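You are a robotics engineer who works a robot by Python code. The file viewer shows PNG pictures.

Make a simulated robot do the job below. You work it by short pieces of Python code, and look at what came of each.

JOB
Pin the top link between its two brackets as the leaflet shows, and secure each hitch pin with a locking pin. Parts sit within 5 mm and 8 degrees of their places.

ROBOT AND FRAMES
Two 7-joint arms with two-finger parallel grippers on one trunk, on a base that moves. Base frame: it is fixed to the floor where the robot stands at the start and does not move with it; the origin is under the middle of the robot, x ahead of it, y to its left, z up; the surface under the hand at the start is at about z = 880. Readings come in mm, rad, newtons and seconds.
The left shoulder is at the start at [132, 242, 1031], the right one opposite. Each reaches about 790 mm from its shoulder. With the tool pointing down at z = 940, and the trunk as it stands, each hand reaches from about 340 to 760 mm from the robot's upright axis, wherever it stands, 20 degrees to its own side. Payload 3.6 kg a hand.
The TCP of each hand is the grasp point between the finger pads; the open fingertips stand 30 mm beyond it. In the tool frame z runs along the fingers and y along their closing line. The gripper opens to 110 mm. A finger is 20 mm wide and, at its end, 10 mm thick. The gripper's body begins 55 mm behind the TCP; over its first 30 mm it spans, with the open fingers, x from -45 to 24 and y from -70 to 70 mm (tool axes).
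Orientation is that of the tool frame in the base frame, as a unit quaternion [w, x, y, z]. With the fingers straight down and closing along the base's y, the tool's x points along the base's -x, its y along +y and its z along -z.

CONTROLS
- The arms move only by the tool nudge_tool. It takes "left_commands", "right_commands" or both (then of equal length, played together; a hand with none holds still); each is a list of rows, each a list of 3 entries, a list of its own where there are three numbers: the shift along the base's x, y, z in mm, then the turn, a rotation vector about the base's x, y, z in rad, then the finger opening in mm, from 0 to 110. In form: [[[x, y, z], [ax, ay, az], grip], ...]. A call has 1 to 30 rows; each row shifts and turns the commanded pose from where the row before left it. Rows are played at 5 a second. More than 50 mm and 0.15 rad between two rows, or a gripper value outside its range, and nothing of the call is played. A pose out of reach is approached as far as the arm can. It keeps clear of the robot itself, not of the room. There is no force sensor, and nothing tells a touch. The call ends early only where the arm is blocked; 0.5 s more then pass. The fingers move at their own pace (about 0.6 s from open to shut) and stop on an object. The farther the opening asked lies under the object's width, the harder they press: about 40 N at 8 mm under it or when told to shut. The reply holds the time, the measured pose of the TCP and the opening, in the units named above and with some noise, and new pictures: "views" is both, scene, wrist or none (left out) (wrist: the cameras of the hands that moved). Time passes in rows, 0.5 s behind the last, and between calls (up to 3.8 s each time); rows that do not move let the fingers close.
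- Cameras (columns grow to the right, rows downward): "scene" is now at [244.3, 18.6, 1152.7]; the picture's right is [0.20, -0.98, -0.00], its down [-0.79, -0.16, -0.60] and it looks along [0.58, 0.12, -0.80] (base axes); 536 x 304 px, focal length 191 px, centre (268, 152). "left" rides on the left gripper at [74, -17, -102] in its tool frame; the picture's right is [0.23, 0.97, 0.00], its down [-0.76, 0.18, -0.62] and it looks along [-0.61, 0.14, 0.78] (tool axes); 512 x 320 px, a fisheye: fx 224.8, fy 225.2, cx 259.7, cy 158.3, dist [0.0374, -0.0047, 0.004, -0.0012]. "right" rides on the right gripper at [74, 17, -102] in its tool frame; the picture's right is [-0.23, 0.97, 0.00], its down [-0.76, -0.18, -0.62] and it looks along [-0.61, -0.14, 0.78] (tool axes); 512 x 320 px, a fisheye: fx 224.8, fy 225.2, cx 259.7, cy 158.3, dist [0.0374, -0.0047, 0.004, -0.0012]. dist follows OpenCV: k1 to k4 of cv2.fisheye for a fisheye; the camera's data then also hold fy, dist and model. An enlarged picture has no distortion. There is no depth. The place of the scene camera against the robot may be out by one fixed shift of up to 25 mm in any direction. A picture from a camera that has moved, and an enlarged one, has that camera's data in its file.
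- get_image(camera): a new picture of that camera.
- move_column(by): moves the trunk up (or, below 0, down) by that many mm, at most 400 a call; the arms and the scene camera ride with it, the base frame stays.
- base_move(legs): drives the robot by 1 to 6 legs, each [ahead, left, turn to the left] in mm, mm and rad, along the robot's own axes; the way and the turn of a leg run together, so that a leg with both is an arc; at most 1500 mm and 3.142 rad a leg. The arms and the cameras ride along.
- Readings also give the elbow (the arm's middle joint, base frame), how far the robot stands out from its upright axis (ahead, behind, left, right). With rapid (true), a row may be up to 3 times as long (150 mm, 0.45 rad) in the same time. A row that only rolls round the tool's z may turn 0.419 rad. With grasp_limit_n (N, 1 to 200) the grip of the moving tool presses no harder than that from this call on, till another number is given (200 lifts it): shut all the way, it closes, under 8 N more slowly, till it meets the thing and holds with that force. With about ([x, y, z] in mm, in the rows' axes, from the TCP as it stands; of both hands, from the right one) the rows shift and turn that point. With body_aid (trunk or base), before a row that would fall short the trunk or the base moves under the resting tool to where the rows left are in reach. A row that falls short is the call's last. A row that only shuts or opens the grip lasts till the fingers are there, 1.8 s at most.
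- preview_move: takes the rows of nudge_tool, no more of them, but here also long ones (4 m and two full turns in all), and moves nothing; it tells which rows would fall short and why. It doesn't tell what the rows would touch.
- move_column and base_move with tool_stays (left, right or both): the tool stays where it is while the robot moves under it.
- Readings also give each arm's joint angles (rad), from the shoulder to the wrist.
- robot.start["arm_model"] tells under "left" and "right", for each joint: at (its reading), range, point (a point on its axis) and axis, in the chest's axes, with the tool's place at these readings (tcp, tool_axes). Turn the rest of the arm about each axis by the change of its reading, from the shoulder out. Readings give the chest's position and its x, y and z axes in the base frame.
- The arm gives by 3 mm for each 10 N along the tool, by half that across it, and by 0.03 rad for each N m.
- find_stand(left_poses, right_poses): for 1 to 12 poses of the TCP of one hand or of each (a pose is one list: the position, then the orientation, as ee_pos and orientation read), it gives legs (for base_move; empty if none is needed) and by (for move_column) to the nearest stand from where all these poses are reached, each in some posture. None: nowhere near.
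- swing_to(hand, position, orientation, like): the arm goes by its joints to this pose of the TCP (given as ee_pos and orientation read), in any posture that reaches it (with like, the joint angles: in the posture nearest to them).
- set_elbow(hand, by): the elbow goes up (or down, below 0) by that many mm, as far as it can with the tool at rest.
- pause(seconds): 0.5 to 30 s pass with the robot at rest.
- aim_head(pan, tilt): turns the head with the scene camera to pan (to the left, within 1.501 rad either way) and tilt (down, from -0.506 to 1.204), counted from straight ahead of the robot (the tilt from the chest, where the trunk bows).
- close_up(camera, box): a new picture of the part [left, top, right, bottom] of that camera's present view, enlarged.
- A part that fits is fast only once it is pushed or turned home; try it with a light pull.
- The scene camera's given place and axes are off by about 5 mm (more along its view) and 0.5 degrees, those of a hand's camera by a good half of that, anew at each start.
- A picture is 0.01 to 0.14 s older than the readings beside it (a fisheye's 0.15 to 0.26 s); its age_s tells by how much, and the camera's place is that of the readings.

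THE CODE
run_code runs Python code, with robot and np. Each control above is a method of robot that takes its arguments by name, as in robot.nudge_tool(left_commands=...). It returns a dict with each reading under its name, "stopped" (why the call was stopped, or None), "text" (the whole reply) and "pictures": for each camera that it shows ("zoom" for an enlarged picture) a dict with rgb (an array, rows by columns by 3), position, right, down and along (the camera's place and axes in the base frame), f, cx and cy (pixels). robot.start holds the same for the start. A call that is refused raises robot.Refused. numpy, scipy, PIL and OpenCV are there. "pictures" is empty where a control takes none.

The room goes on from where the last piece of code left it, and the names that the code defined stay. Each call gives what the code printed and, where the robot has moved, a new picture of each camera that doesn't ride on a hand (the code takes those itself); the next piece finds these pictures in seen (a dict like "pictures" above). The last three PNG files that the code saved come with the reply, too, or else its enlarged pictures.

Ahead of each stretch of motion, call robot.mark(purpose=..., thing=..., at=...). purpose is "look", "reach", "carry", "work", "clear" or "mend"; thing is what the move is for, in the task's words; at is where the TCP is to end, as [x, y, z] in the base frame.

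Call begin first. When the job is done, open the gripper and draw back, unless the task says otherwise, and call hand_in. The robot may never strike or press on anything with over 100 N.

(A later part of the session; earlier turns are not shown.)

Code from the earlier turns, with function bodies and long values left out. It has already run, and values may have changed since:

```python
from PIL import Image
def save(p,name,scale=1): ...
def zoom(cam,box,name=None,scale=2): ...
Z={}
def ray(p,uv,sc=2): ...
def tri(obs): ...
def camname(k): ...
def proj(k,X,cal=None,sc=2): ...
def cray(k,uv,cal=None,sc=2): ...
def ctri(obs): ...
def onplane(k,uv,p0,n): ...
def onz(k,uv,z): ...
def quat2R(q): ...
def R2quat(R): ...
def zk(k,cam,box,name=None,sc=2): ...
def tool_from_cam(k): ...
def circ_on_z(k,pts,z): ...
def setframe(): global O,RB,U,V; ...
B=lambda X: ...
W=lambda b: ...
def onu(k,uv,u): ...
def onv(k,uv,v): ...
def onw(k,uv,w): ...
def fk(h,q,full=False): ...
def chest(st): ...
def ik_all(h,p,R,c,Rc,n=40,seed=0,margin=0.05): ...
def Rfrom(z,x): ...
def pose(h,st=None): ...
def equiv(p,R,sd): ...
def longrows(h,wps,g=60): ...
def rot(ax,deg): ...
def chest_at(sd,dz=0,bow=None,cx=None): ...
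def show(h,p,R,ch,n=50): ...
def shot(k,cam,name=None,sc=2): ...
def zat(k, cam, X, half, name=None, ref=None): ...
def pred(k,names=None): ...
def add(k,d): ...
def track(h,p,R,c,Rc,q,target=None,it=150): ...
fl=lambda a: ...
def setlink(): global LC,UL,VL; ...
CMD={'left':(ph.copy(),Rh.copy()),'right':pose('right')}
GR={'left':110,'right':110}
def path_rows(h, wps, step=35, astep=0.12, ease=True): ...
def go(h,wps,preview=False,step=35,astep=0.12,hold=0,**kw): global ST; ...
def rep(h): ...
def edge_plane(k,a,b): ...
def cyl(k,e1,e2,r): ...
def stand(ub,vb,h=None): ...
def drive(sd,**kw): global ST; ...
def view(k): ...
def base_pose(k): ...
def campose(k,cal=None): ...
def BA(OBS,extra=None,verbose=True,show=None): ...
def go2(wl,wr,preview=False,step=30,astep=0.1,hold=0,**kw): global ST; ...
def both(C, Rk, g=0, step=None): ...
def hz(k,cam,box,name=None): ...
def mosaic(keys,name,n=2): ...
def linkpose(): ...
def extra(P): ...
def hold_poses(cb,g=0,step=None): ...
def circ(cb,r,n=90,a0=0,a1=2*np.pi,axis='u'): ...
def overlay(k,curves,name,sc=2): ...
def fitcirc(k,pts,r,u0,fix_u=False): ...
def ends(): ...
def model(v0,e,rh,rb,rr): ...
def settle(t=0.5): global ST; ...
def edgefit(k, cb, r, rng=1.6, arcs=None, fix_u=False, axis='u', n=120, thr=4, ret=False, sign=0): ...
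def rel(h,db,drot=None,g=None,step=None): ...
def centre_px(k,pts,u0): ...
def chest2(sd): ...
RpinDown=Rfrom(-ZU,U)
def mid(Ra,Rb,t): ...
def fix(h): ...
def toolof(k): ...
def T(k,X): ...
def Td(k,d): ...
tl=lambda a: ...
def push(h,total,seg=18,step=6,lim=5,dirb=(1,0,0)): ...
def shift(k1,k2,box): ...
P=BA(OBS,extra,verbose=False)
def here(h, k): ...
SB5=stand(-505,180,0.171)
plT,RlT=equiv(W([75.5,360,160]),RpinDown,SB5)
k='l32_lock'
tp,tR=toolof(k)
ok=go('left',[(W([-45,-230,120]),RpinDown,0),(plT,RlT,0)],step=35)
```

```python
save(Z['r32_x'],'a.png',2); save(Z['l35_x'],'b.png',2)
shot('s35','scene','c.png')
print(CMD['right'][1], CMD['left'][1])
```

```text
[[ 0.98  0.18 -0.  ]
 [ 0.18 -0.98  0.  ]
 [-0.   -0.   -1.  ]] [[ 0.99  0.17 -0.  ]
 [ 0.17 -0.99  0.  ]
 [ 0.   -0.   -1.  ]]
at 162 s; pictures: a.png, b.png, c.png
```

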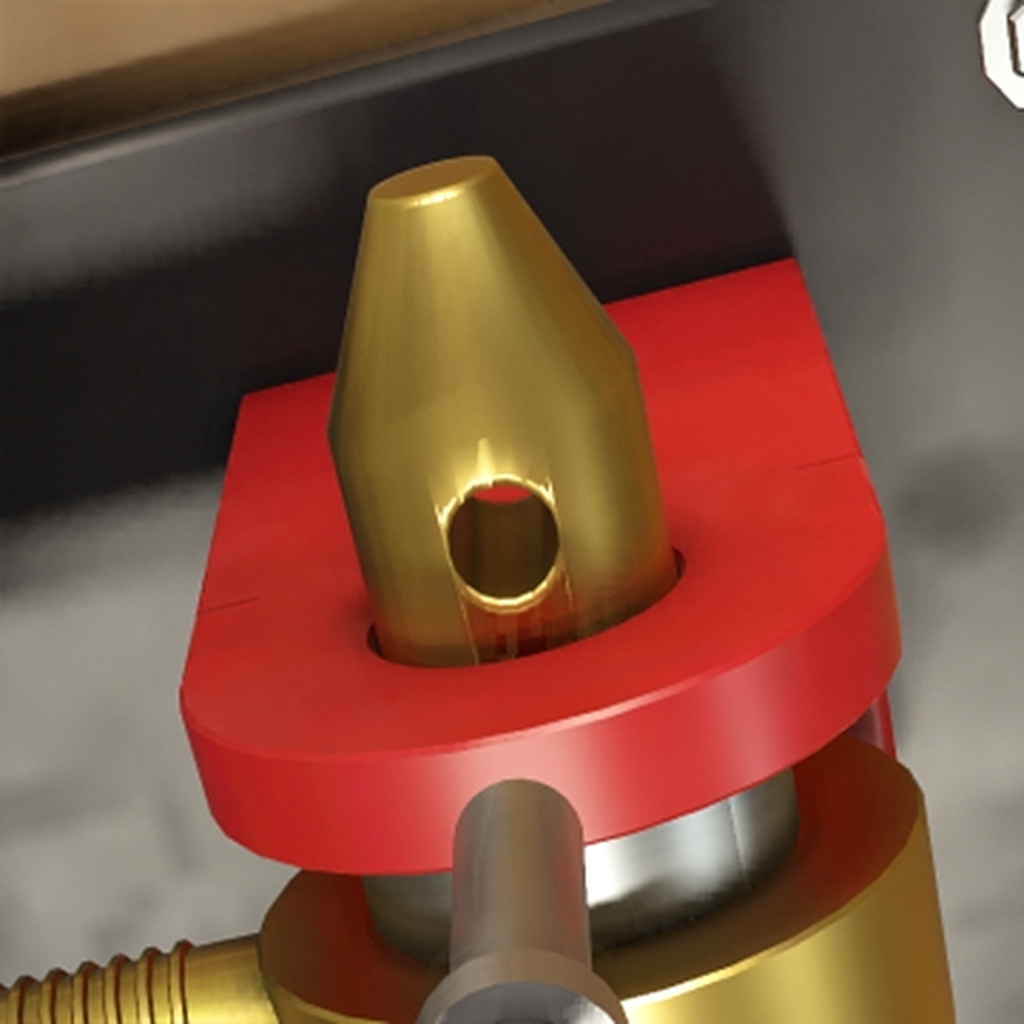

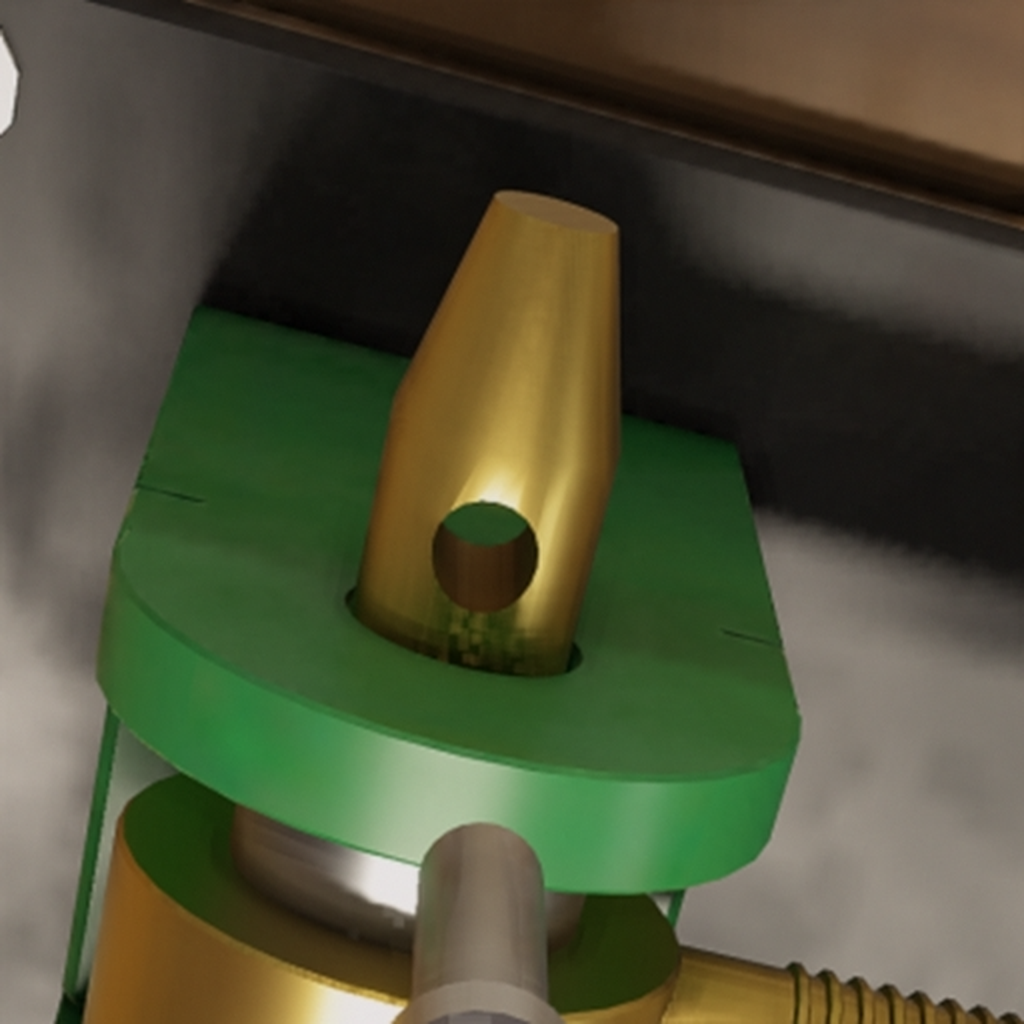

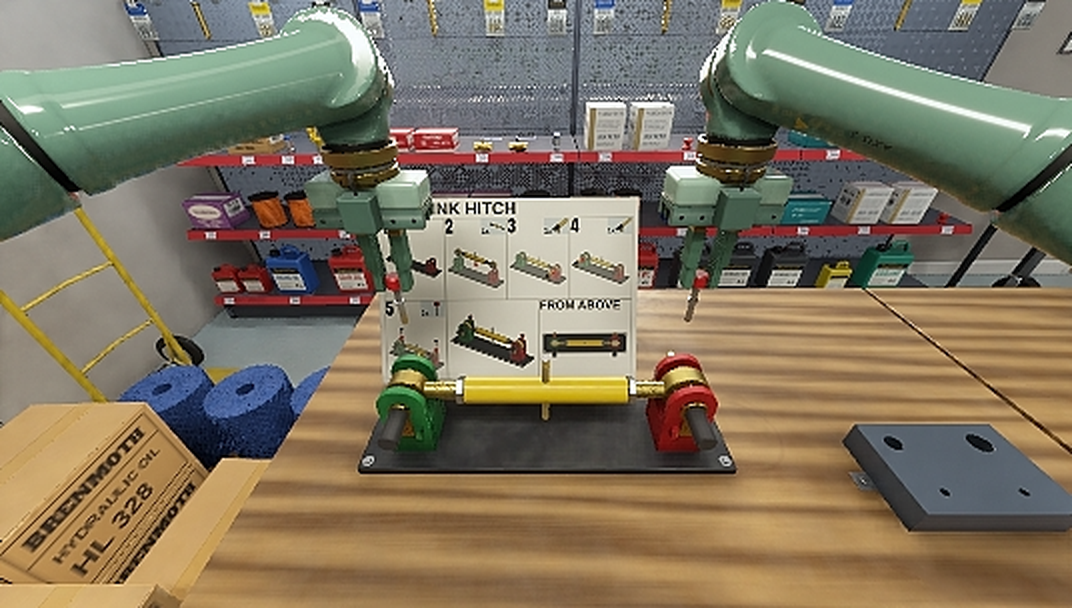

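```python
def tz(k,uv,z):
    p,R=toolof(k); return T(k,onplane(k,uv,p+R[:,2]*z,R[:,2]))
print('R ref',tz('r31_lock',(480,223),111), 'tiptop',tz('r31_lock',(481,271),88), tz('r32_x',(519,779),88))
print('L ref',tz('l34_lock',(513,199),111), 'tiptop',tz('l34_lock',(511,259),88), tz('l35_x',(482,824),88))
print('R hole',T('r32_x',W([75.41,1.1,12])),'L hole',T('l35_x',W([73.24,361.18,9])))
for k in ('r32_x','l35_x'): print(k,B(toolof(k)[0]))
save(Z['r31_lock'],'a.png',2); save(Z['l34_lock'],'b.png',2)
```

```text
R ref [ -0.33  -0.08 111.  ] tiptop [ 2.5   0.45 88.  ] [ 2.48  0.32 88.  ]
L ref [  0.54   0.26 111.  ] tiptop [ 1.56 -0.23 88.  ] [ 1.48 -0.12 88.  ]
R hole [ -1.51  -1.35 148.77] L hole [  0.27   0.43 151.04]
r32_x [ 77.17  -0.34 160.77]
l35_x [ 72.69 361.06 160.03]
at 162 s; pictures: a.png, b.png
```

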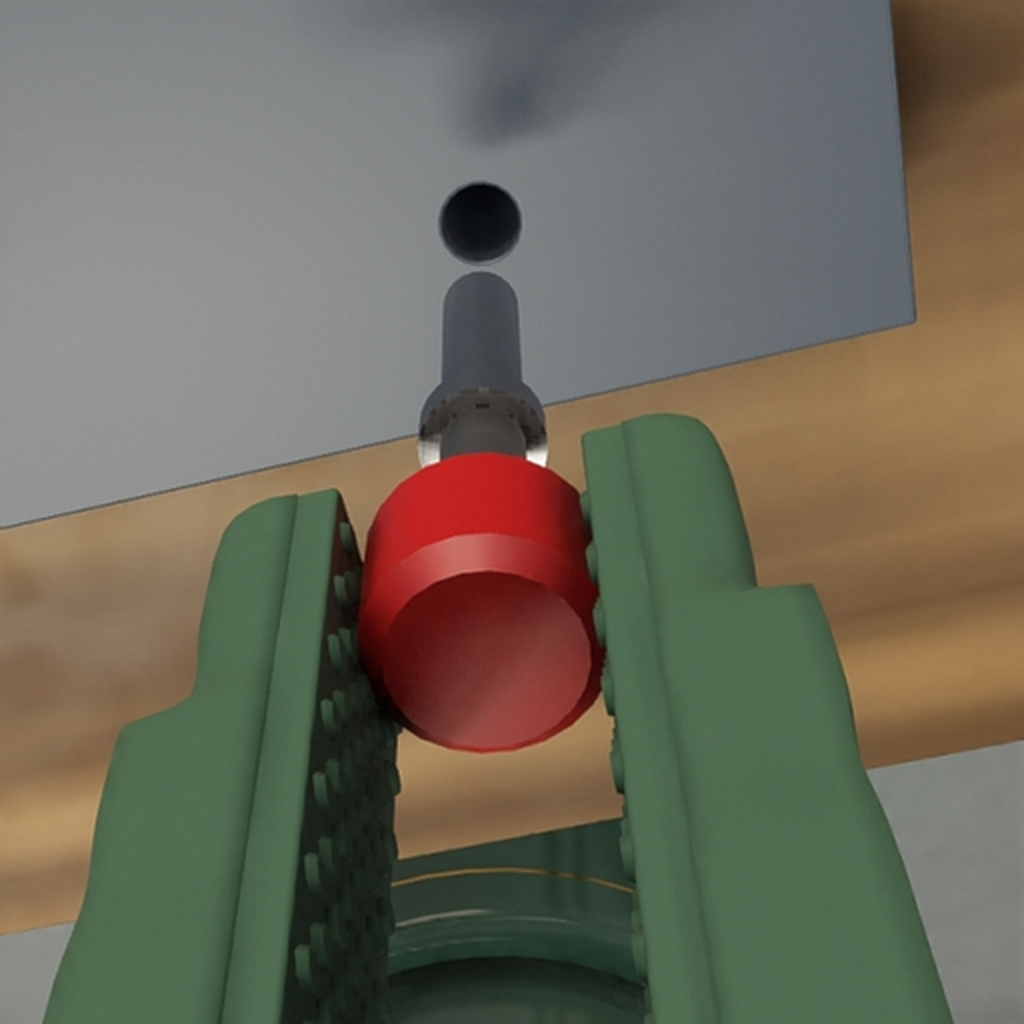

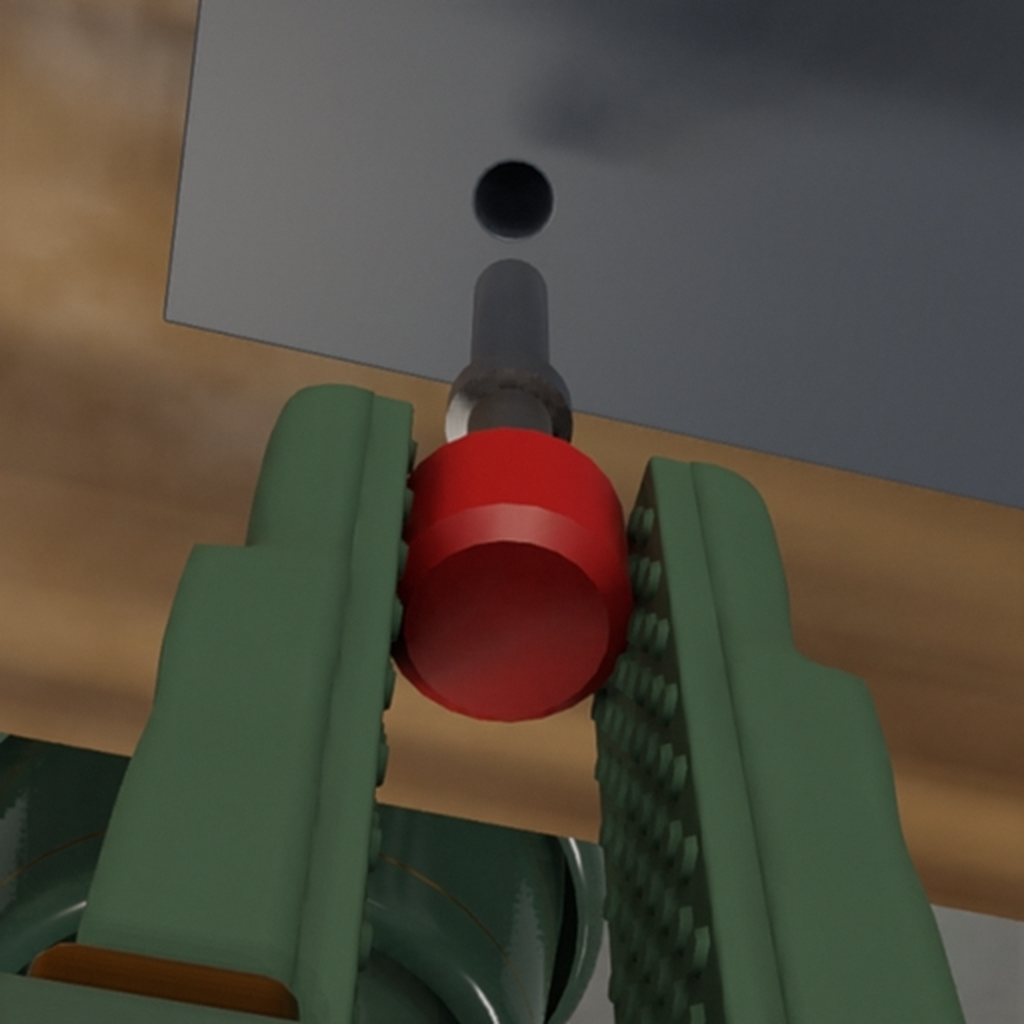

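```python
zat('l36_side','left',W([76,0,55]),36,'a.png')
zat('r33_side','right',W([74,360,55]),36,'b.png')
for k,v in (('l36_side',0),('r33_side',360)):
    print(k,[proj(k,W([76,v,w])).round() for w in (12,72,107)])
```

```text
l36_side [array([240., 424.]), array([504., 569.]), array([711., 683.])]
r33_side [array([789., 411.]), array([527., 563.]), array([321., 682.])]
at 162 s; pictures: a.png, b.png
```

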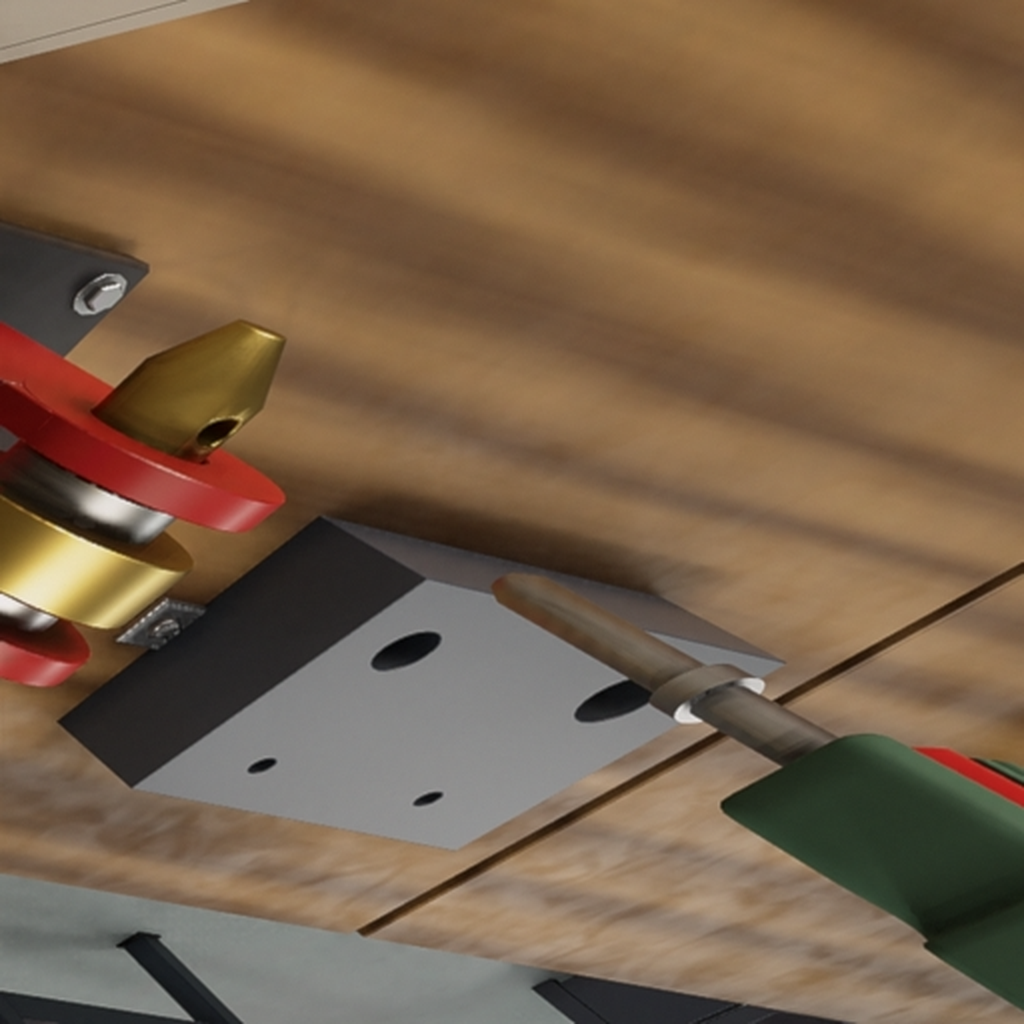

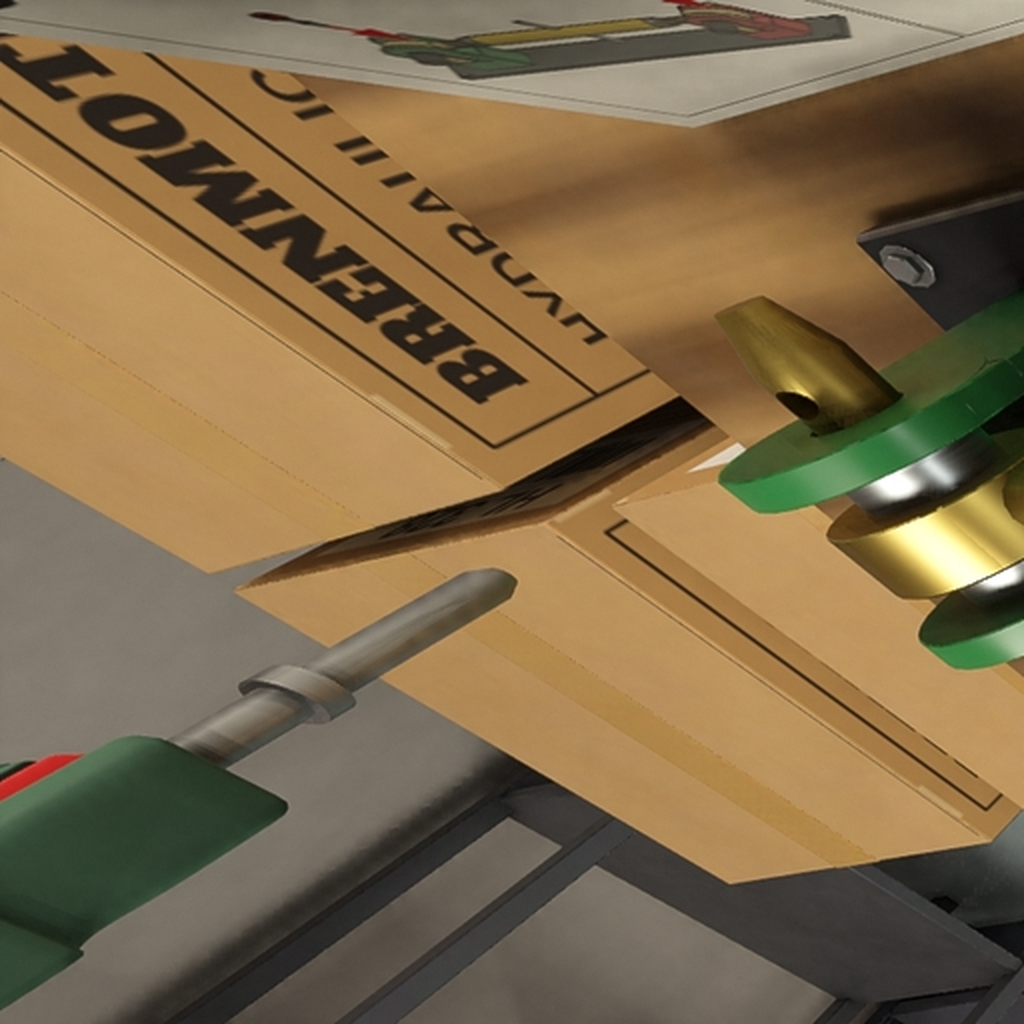

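```python
print('red hole',onv('l36_side',(216,433),1.1),'tip',onv('l36_side',(502,585),-0.5),'shank',onv('l36_side',(535,597),-0.5),'collar',onv('l36_side',(720,700),-0.5))
print('green hole',onv('r33_side',(798,404),361.2),'tip',onv('r33_side',(508,582),360.8),'shank',onv('r33_side',(480,592),360.8),'collar',onv('r33_side',(285,700),360.8))
def crop(k,c,h,name,s=6):
    im=Image.fromarray(Z[k]['rgb'].astype(np.uint8)); im=im.resize((im.width*2,im.height*2),Image.LANCZOS)
    return im.crop((c[0]-h,c[1]-h,c[0]+h,c[1]+h)).resize((2*h*s//2,2*h*s//2),Image.LANCZOS)
a=crop('l36_side',(630,660),170,''); b=crop('r33_side',(380,660),170,'')
a.save('a.png'); b.save('b.png'); print(a.size)
```

```text
red hole [71.94  1.1  10.43] tip [73.24 -0.5  73.94] shank [74.25 -0.5  79.14] collar [ 74.26  -0.5  109.71]
green hole [ 76.04 361.2    8.51] tip [ 74.57 360.8   76.38] shank [ 75.52 360.8   80.61] collar [ 76.23 360.8  111.68]
(1020, 1020)
at 162 s; pictures: a.png, b.png
```

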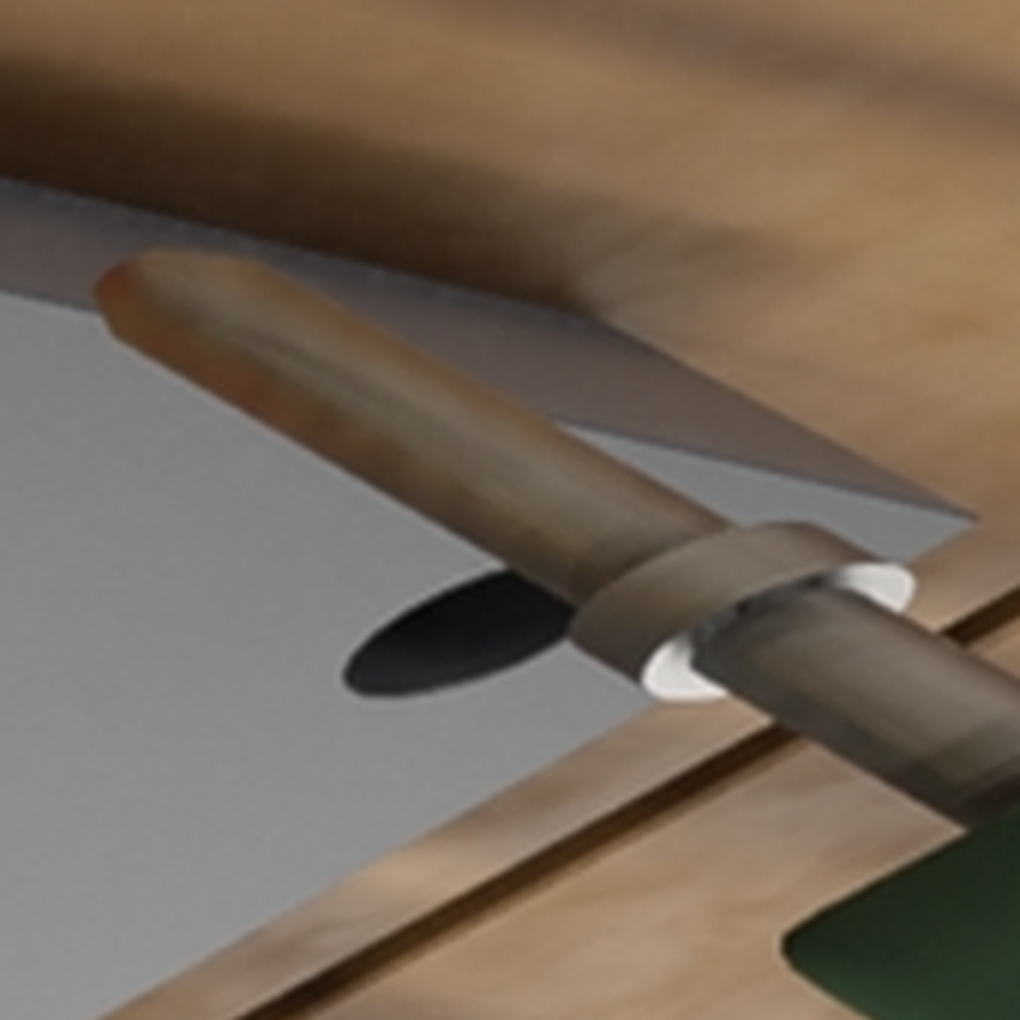

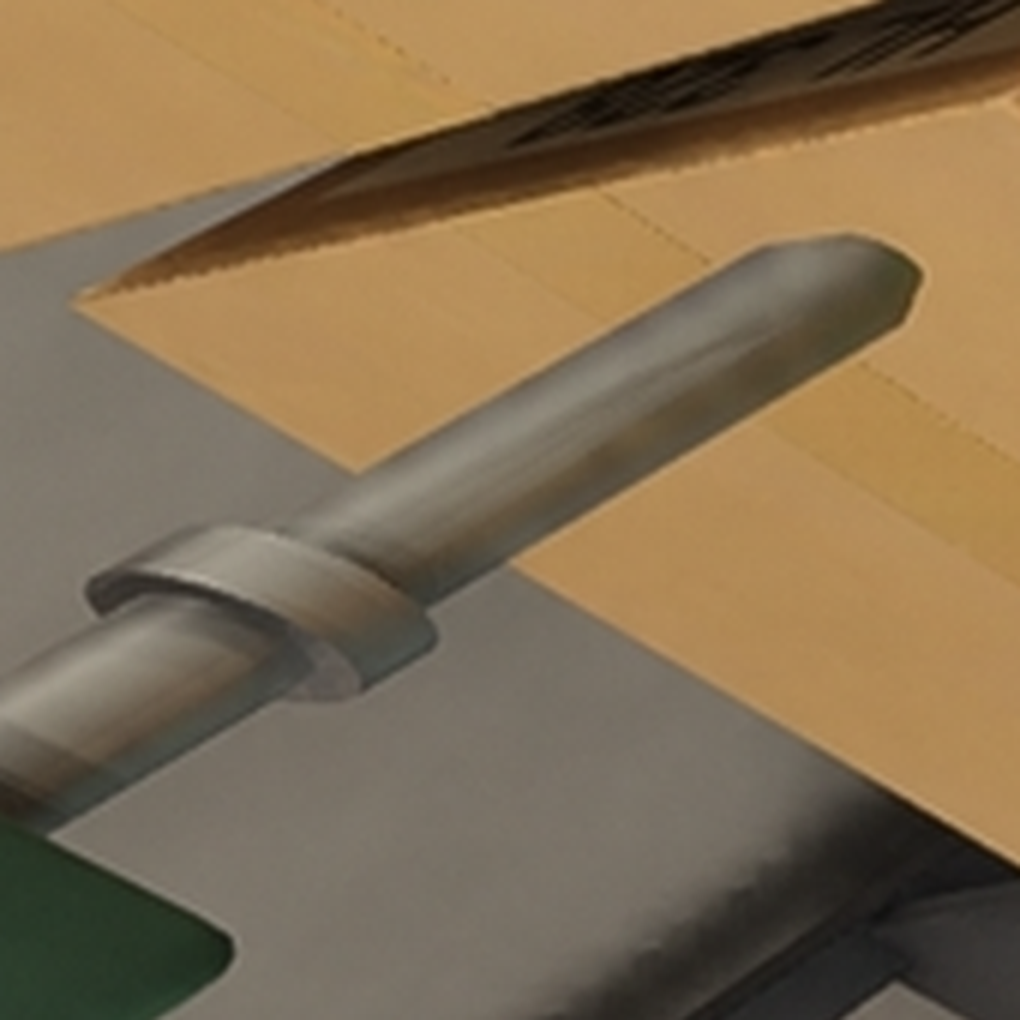

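```python
print('red',onv('l36_side',(524,590.7),-0.5),onv('l36_side',(670,675),-0.5))
print('green',onv('r33_side',(484,586.7),360.8),onv('r33_side',(337.3,673.3),360.8))
print(CMD['right'][0],B(CMD['right'][0]),B(CMD['left'][0]))
```

```text
red [74.27 -0.5  77.08] [ 73.85  -0.5  102.45]
green [ 75.97 360.8   79.44] [ 75.75 360.8  104.3 ]
[ 505.4  205.9 1140.8] [ 77.42  -0.72 160.04] [ 74.27 358.96 160.04]
at 162 s; pictures: none, as the robot has not moved
```

```python
wl=rel('left',(0.5,-0.3,-59),step=15); wr=rel('right',(-1.7,1.5,-56),step=15)
robot.mark(purpose='carry',thing='locking pins to the cross holes of the hitch pins',at=fl(wr[0]))
go2([wl],[wr],hold=2)
zat('r34_x','right',W([75.4,1,14]),22)
zat('l37_x','left',W([74,361,11]),22)
zat('l38_side','left',W([73,0,20]),20)
zat('r35_side','right',W([75,360,17]),20)
def cat(ks,name):
    ims=[Image.fromarray(Z[k]['rgb'].astype(np.uint8)).resize((1024,1024),Image.LANCZOS) for k in ks]
    o=Image.new('RGB',(1024*len(ims),1024))
    for i,m in enumerate(ims): o.paste(m,(1024*i,0))
    o.save(name)
print([Z[k]['rgb'].shape for k in ('r34_x','l37_x','l38_side','r35_side')])
save(Z['r34_x'],'a.png',2); save(Z['l37_x'],'b.png',2); cat(['l38_side','r35_side'],'c.png')
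```

```text
left t 163.2 p [ 441.9  559.9 1080.6] B [ 75.08 358.92  99.84] err [ 0.26  0.31 -1.2 ] rot [0.11 0.01 0.11] grip 18.5 
   q [1.854, 0.49, -1.651, 1.262, 2.347, -1.969, -1.726] elbow [-153.  537.  274.]
right t 163.2 p [ 502.7  206.  1084.9] B [ 74.78  -0.16 104.14] err [-0.77 -1.09  0.1 ] rot [ 0.   -0.    0.11] grip 18.6 
   q [1.73, 0.464, -1.417, 1.25, 2.304, -2.164, -1.606] elbow [-147. -180.  245.]
[(512, 512, 3), (512, 512, 3), (512, 512, 3), (512, 512, 3)]
at 163 s; pictures: scene, a.png, b.png
```

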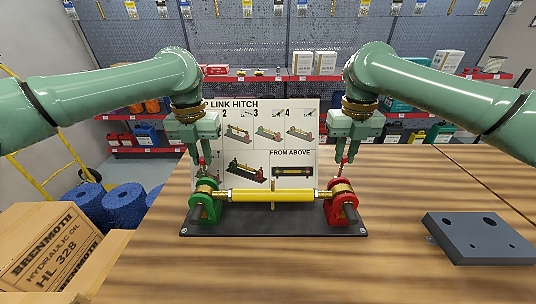

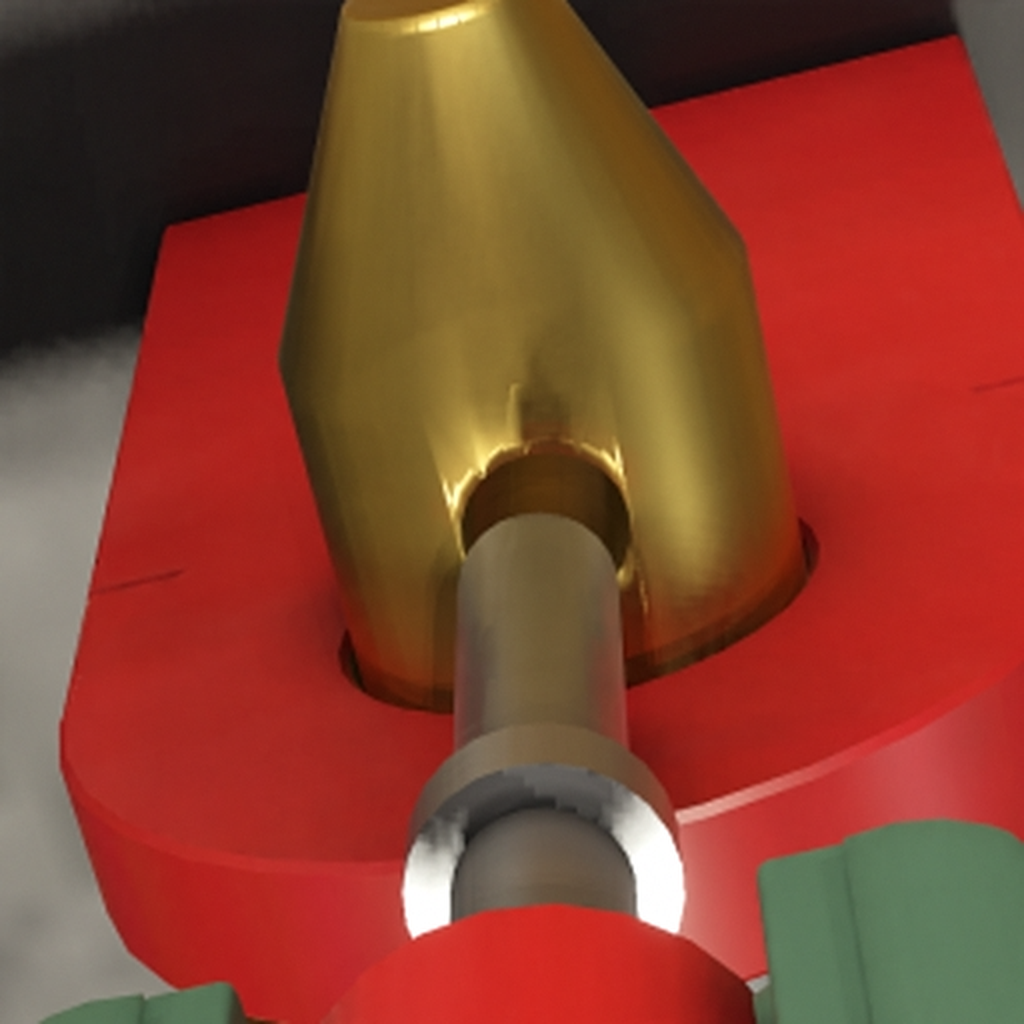

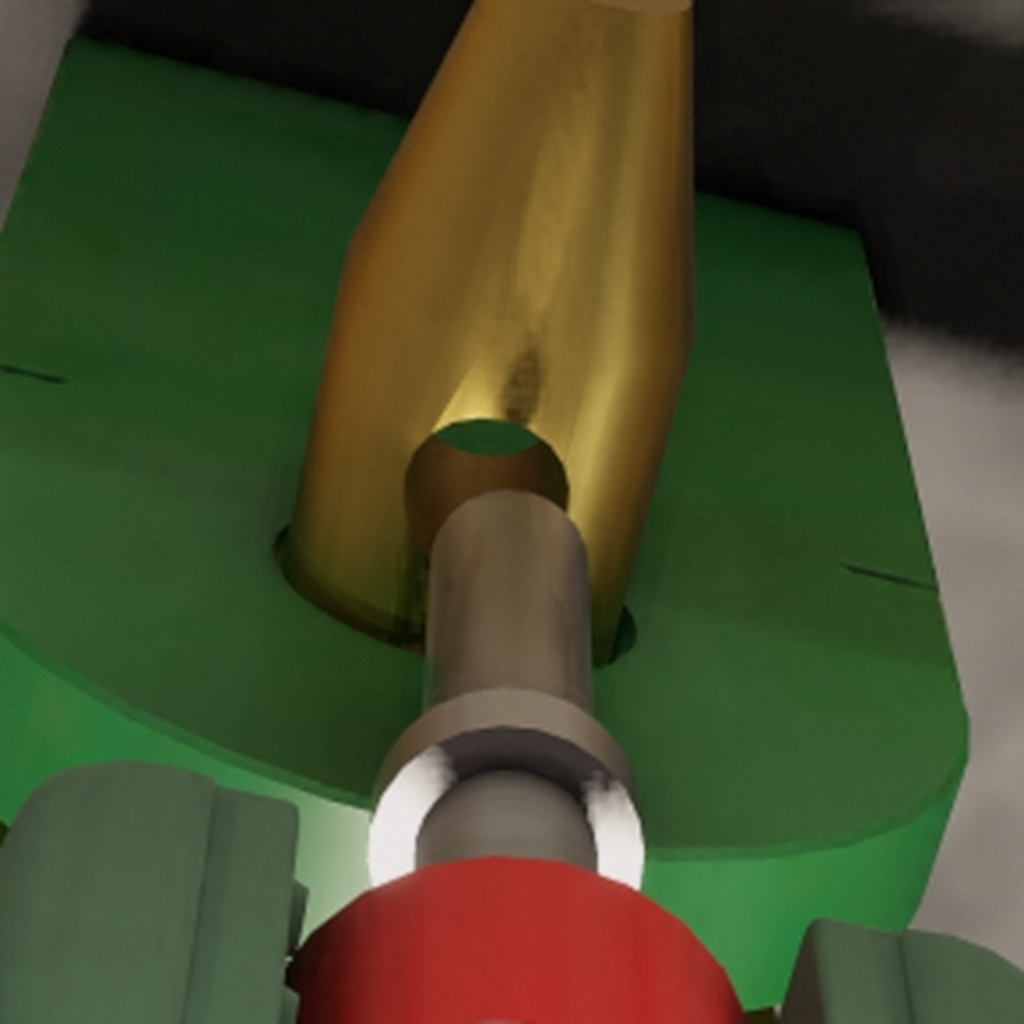

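View /tmp/c.png

```text
The path /tmp/c.png does not exist. Please provide a valid path.
```

```python
save(Z['l38_side'],'a.png',2); save(Z['r35_side'],'b.png',2)
import os; print(os.getcwd())
```

```text
/workdir/runs/start0
at 163 s; pictures: a.png, b.png
```

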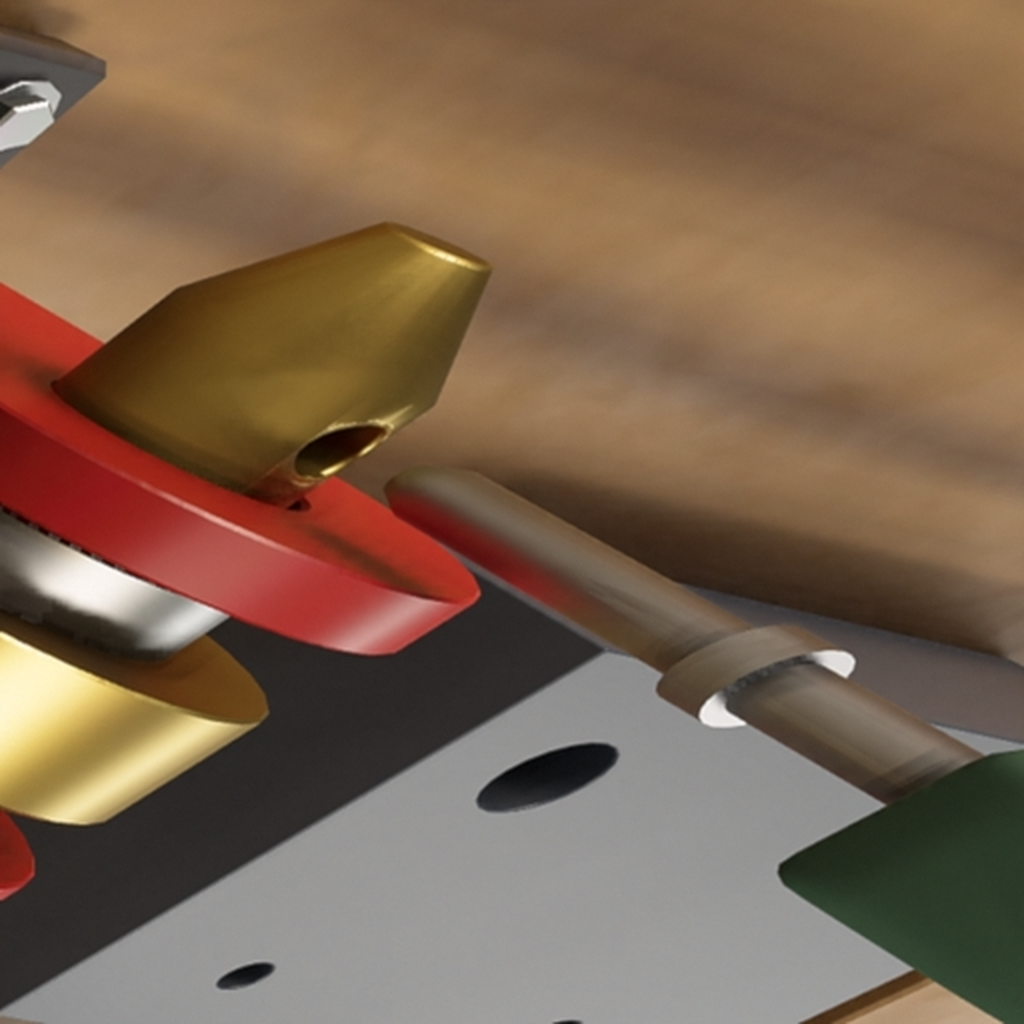

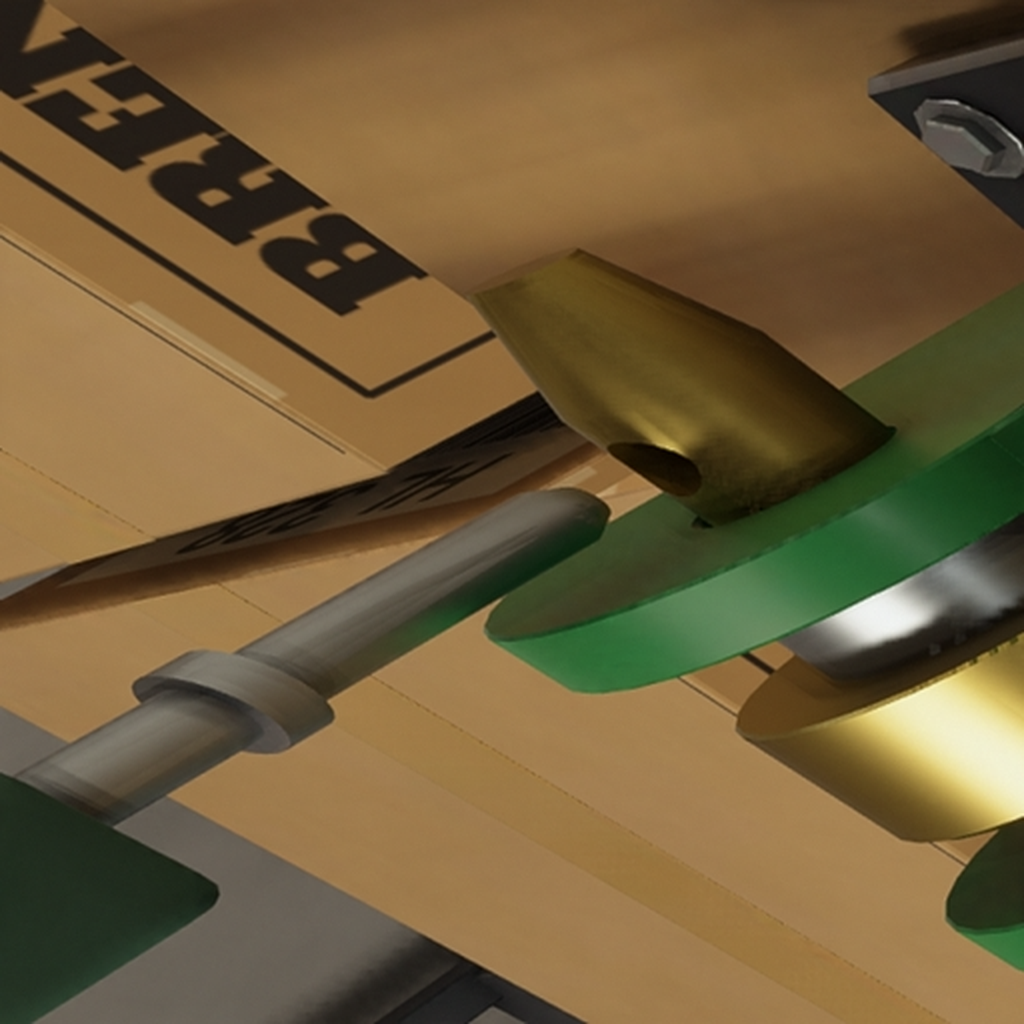

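```python
def off(views,Xh):
    A=[];b=[]
    for k,a1,a2,hc in views:
        o,d1=cray(k,a1); _,d2=cray(k,a2); _,dh=cray(k,hc)
        n=np.cross(d1,d2); n/=np.linalg.norm(n); dist=np.linalg.norm(Xh-o)
        dh=dh/np.linalg.norm(dh); A.append([n@U,n@V]); b.append(dist*(dh@n)); print(k,RB.T@n,b[-1])
    return np.linalg.solve(A,b)
print('red',off([('r34_x',(539,590),(541,740),(545,538)),('l38_side',(440,496),(707,648),(340,449))],W([75,1,12])))
print('green',off([('l37_x',(508,560),(508,705),(486,500)),('r35_side',(559,516),(285,674),(654,468))],W([74,361,9])))
print(onv('l38_side',(340,449),1),onv('l38_side',(402,480),1),onv('l38_side',(755,670),1))
print(onv('r35_side',(654,468),361),onv('r35_side',(592,500),361),onv('r35_side',(258,690),361))
```

```text
r34_x [ 0.21  0.98 -0.01] -0.34352336311196435
l38_side [-0.98  0.18 -0.  ] 0.9038394913889404
red [-0.95 -0.15]
l37_x [-0.23  0.97  0.  ] 1.1431214038441682
r35_side [0.98 0.19 0.  ] -0.6010601241335454
green [-0.8   0.98]
[73.58  1.    9.18] [73.98  1.   15.85] [74.89  1.   49.89]
[ 73.97 361.     7.58] [ 74.3  361.    14.26] [ 74.44 361.    47.14]
at 163 s; pictures: none, as the robot has not moved
```

```python
robot.mark(purpose='work',thing='locking pins down into the cross holes',at=fl(CMD['right'][0]+np.array([0,0,-36.])))
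wl1=rel('left',(-0.8,1.0,-3),step=3); wr1=rel('right',(-0.9,-0.15,-3),step=3)
wl2=rel('left',(-0.8,1.0,-15),step=3); wr2=rel('right',(-0.9,-0.15,-15),step=3)
go2([wl1,wl2],[wr1,wr2],hold=1)
zat('l39_side','left',W([73,0,20]),20,'a.png')
zat('r36_side','right',W([75,360,17]),20,'b.png')
```

```text
left t 165.3 p [ 440.3  561.  1065.9] B [ 73.69 360.28  85.14] err [-0.39  0.56 -0.9 ] rot [0.11 0.01 0.11] grip 18.5 
   q [1.826, 0.501, -1.646, 1.281, 2.311, -1.941, -1.731] elbow [-153.  542.  266.]
right t 165.3 p [ 500.8  206.1 1070. ] B [72.92  0.26 89.24] err [-1.81 -0.69  0.2 ] rot [-0.11 -0.01  0.  ] grip 18.6 
   q [1.698, 0.469, -1.412, 1.267, 2.267, -2.14, -1.613] elbow [-146. -181.  235.]
at 165 s; pictures: scene, a.png, b.png
```

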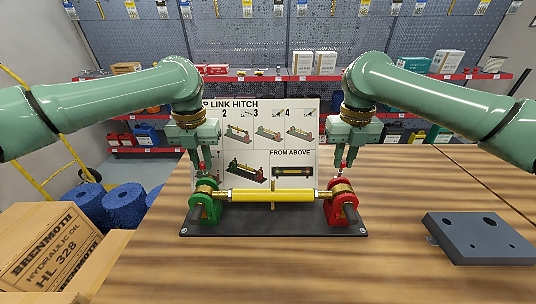

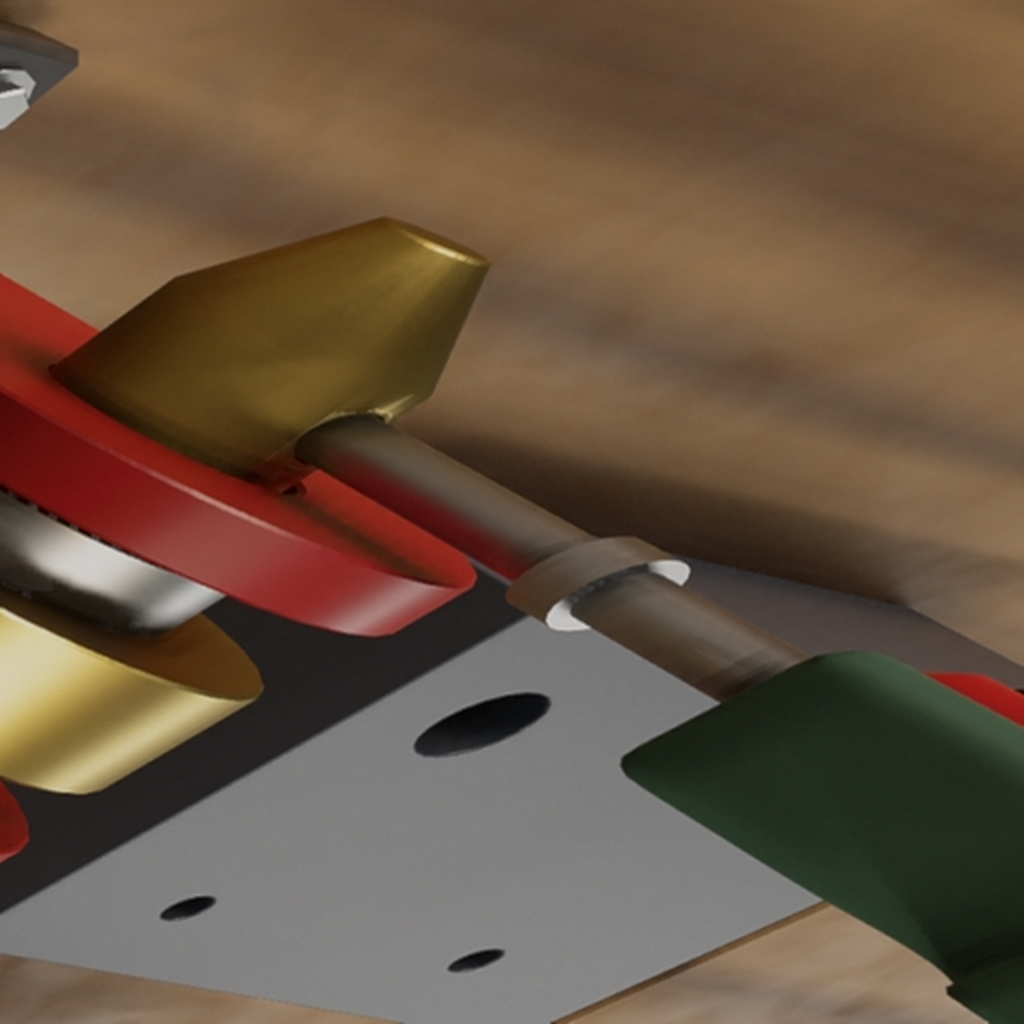

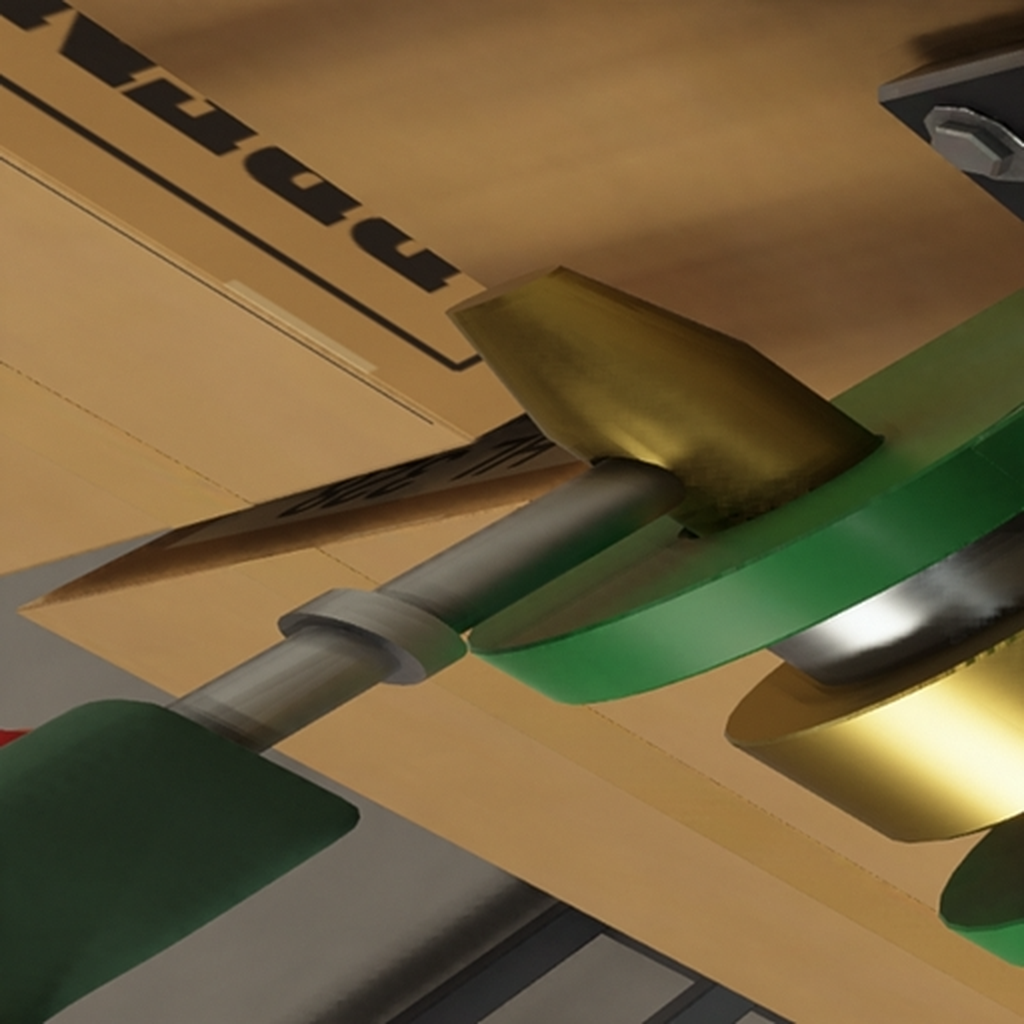

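```python
go2([rel('left',(0,0,-21),step=4)],[rel('right',(0,0,-22),step=4)],hold=1)
zat('l40_side','left',W([73,0,15]),22,'a.png')
zat('r37_side','right',W([75,360,12]),22,'b.png')
```

```text
left t 166.8 p [ 440.5  561.1 1044.3] B [ 73.9  360.34  63.54] err [-0.19  0.66 -1.5 ] rot [0.11 0.01 0.11] grip 18.5 
   q [1.782, 0.504, -1.642, 1.288, 2.258, -1.901, -1.747] elbow [-155.  542.  256.]
right t 166.8 p [ 501.   207.7 1047.2] B [73.39  1.8  66.44] err [-1.61  0.91 -0.6 ] rot [0. 0. 0.] grip 18.6 
   q [1.649, 0.476, -1.405, 1.281, 2.206, -2.098, -1.634] elbow [-147. -185.  224.]
at 167 s; pictures: scene, a.png, b.png
```

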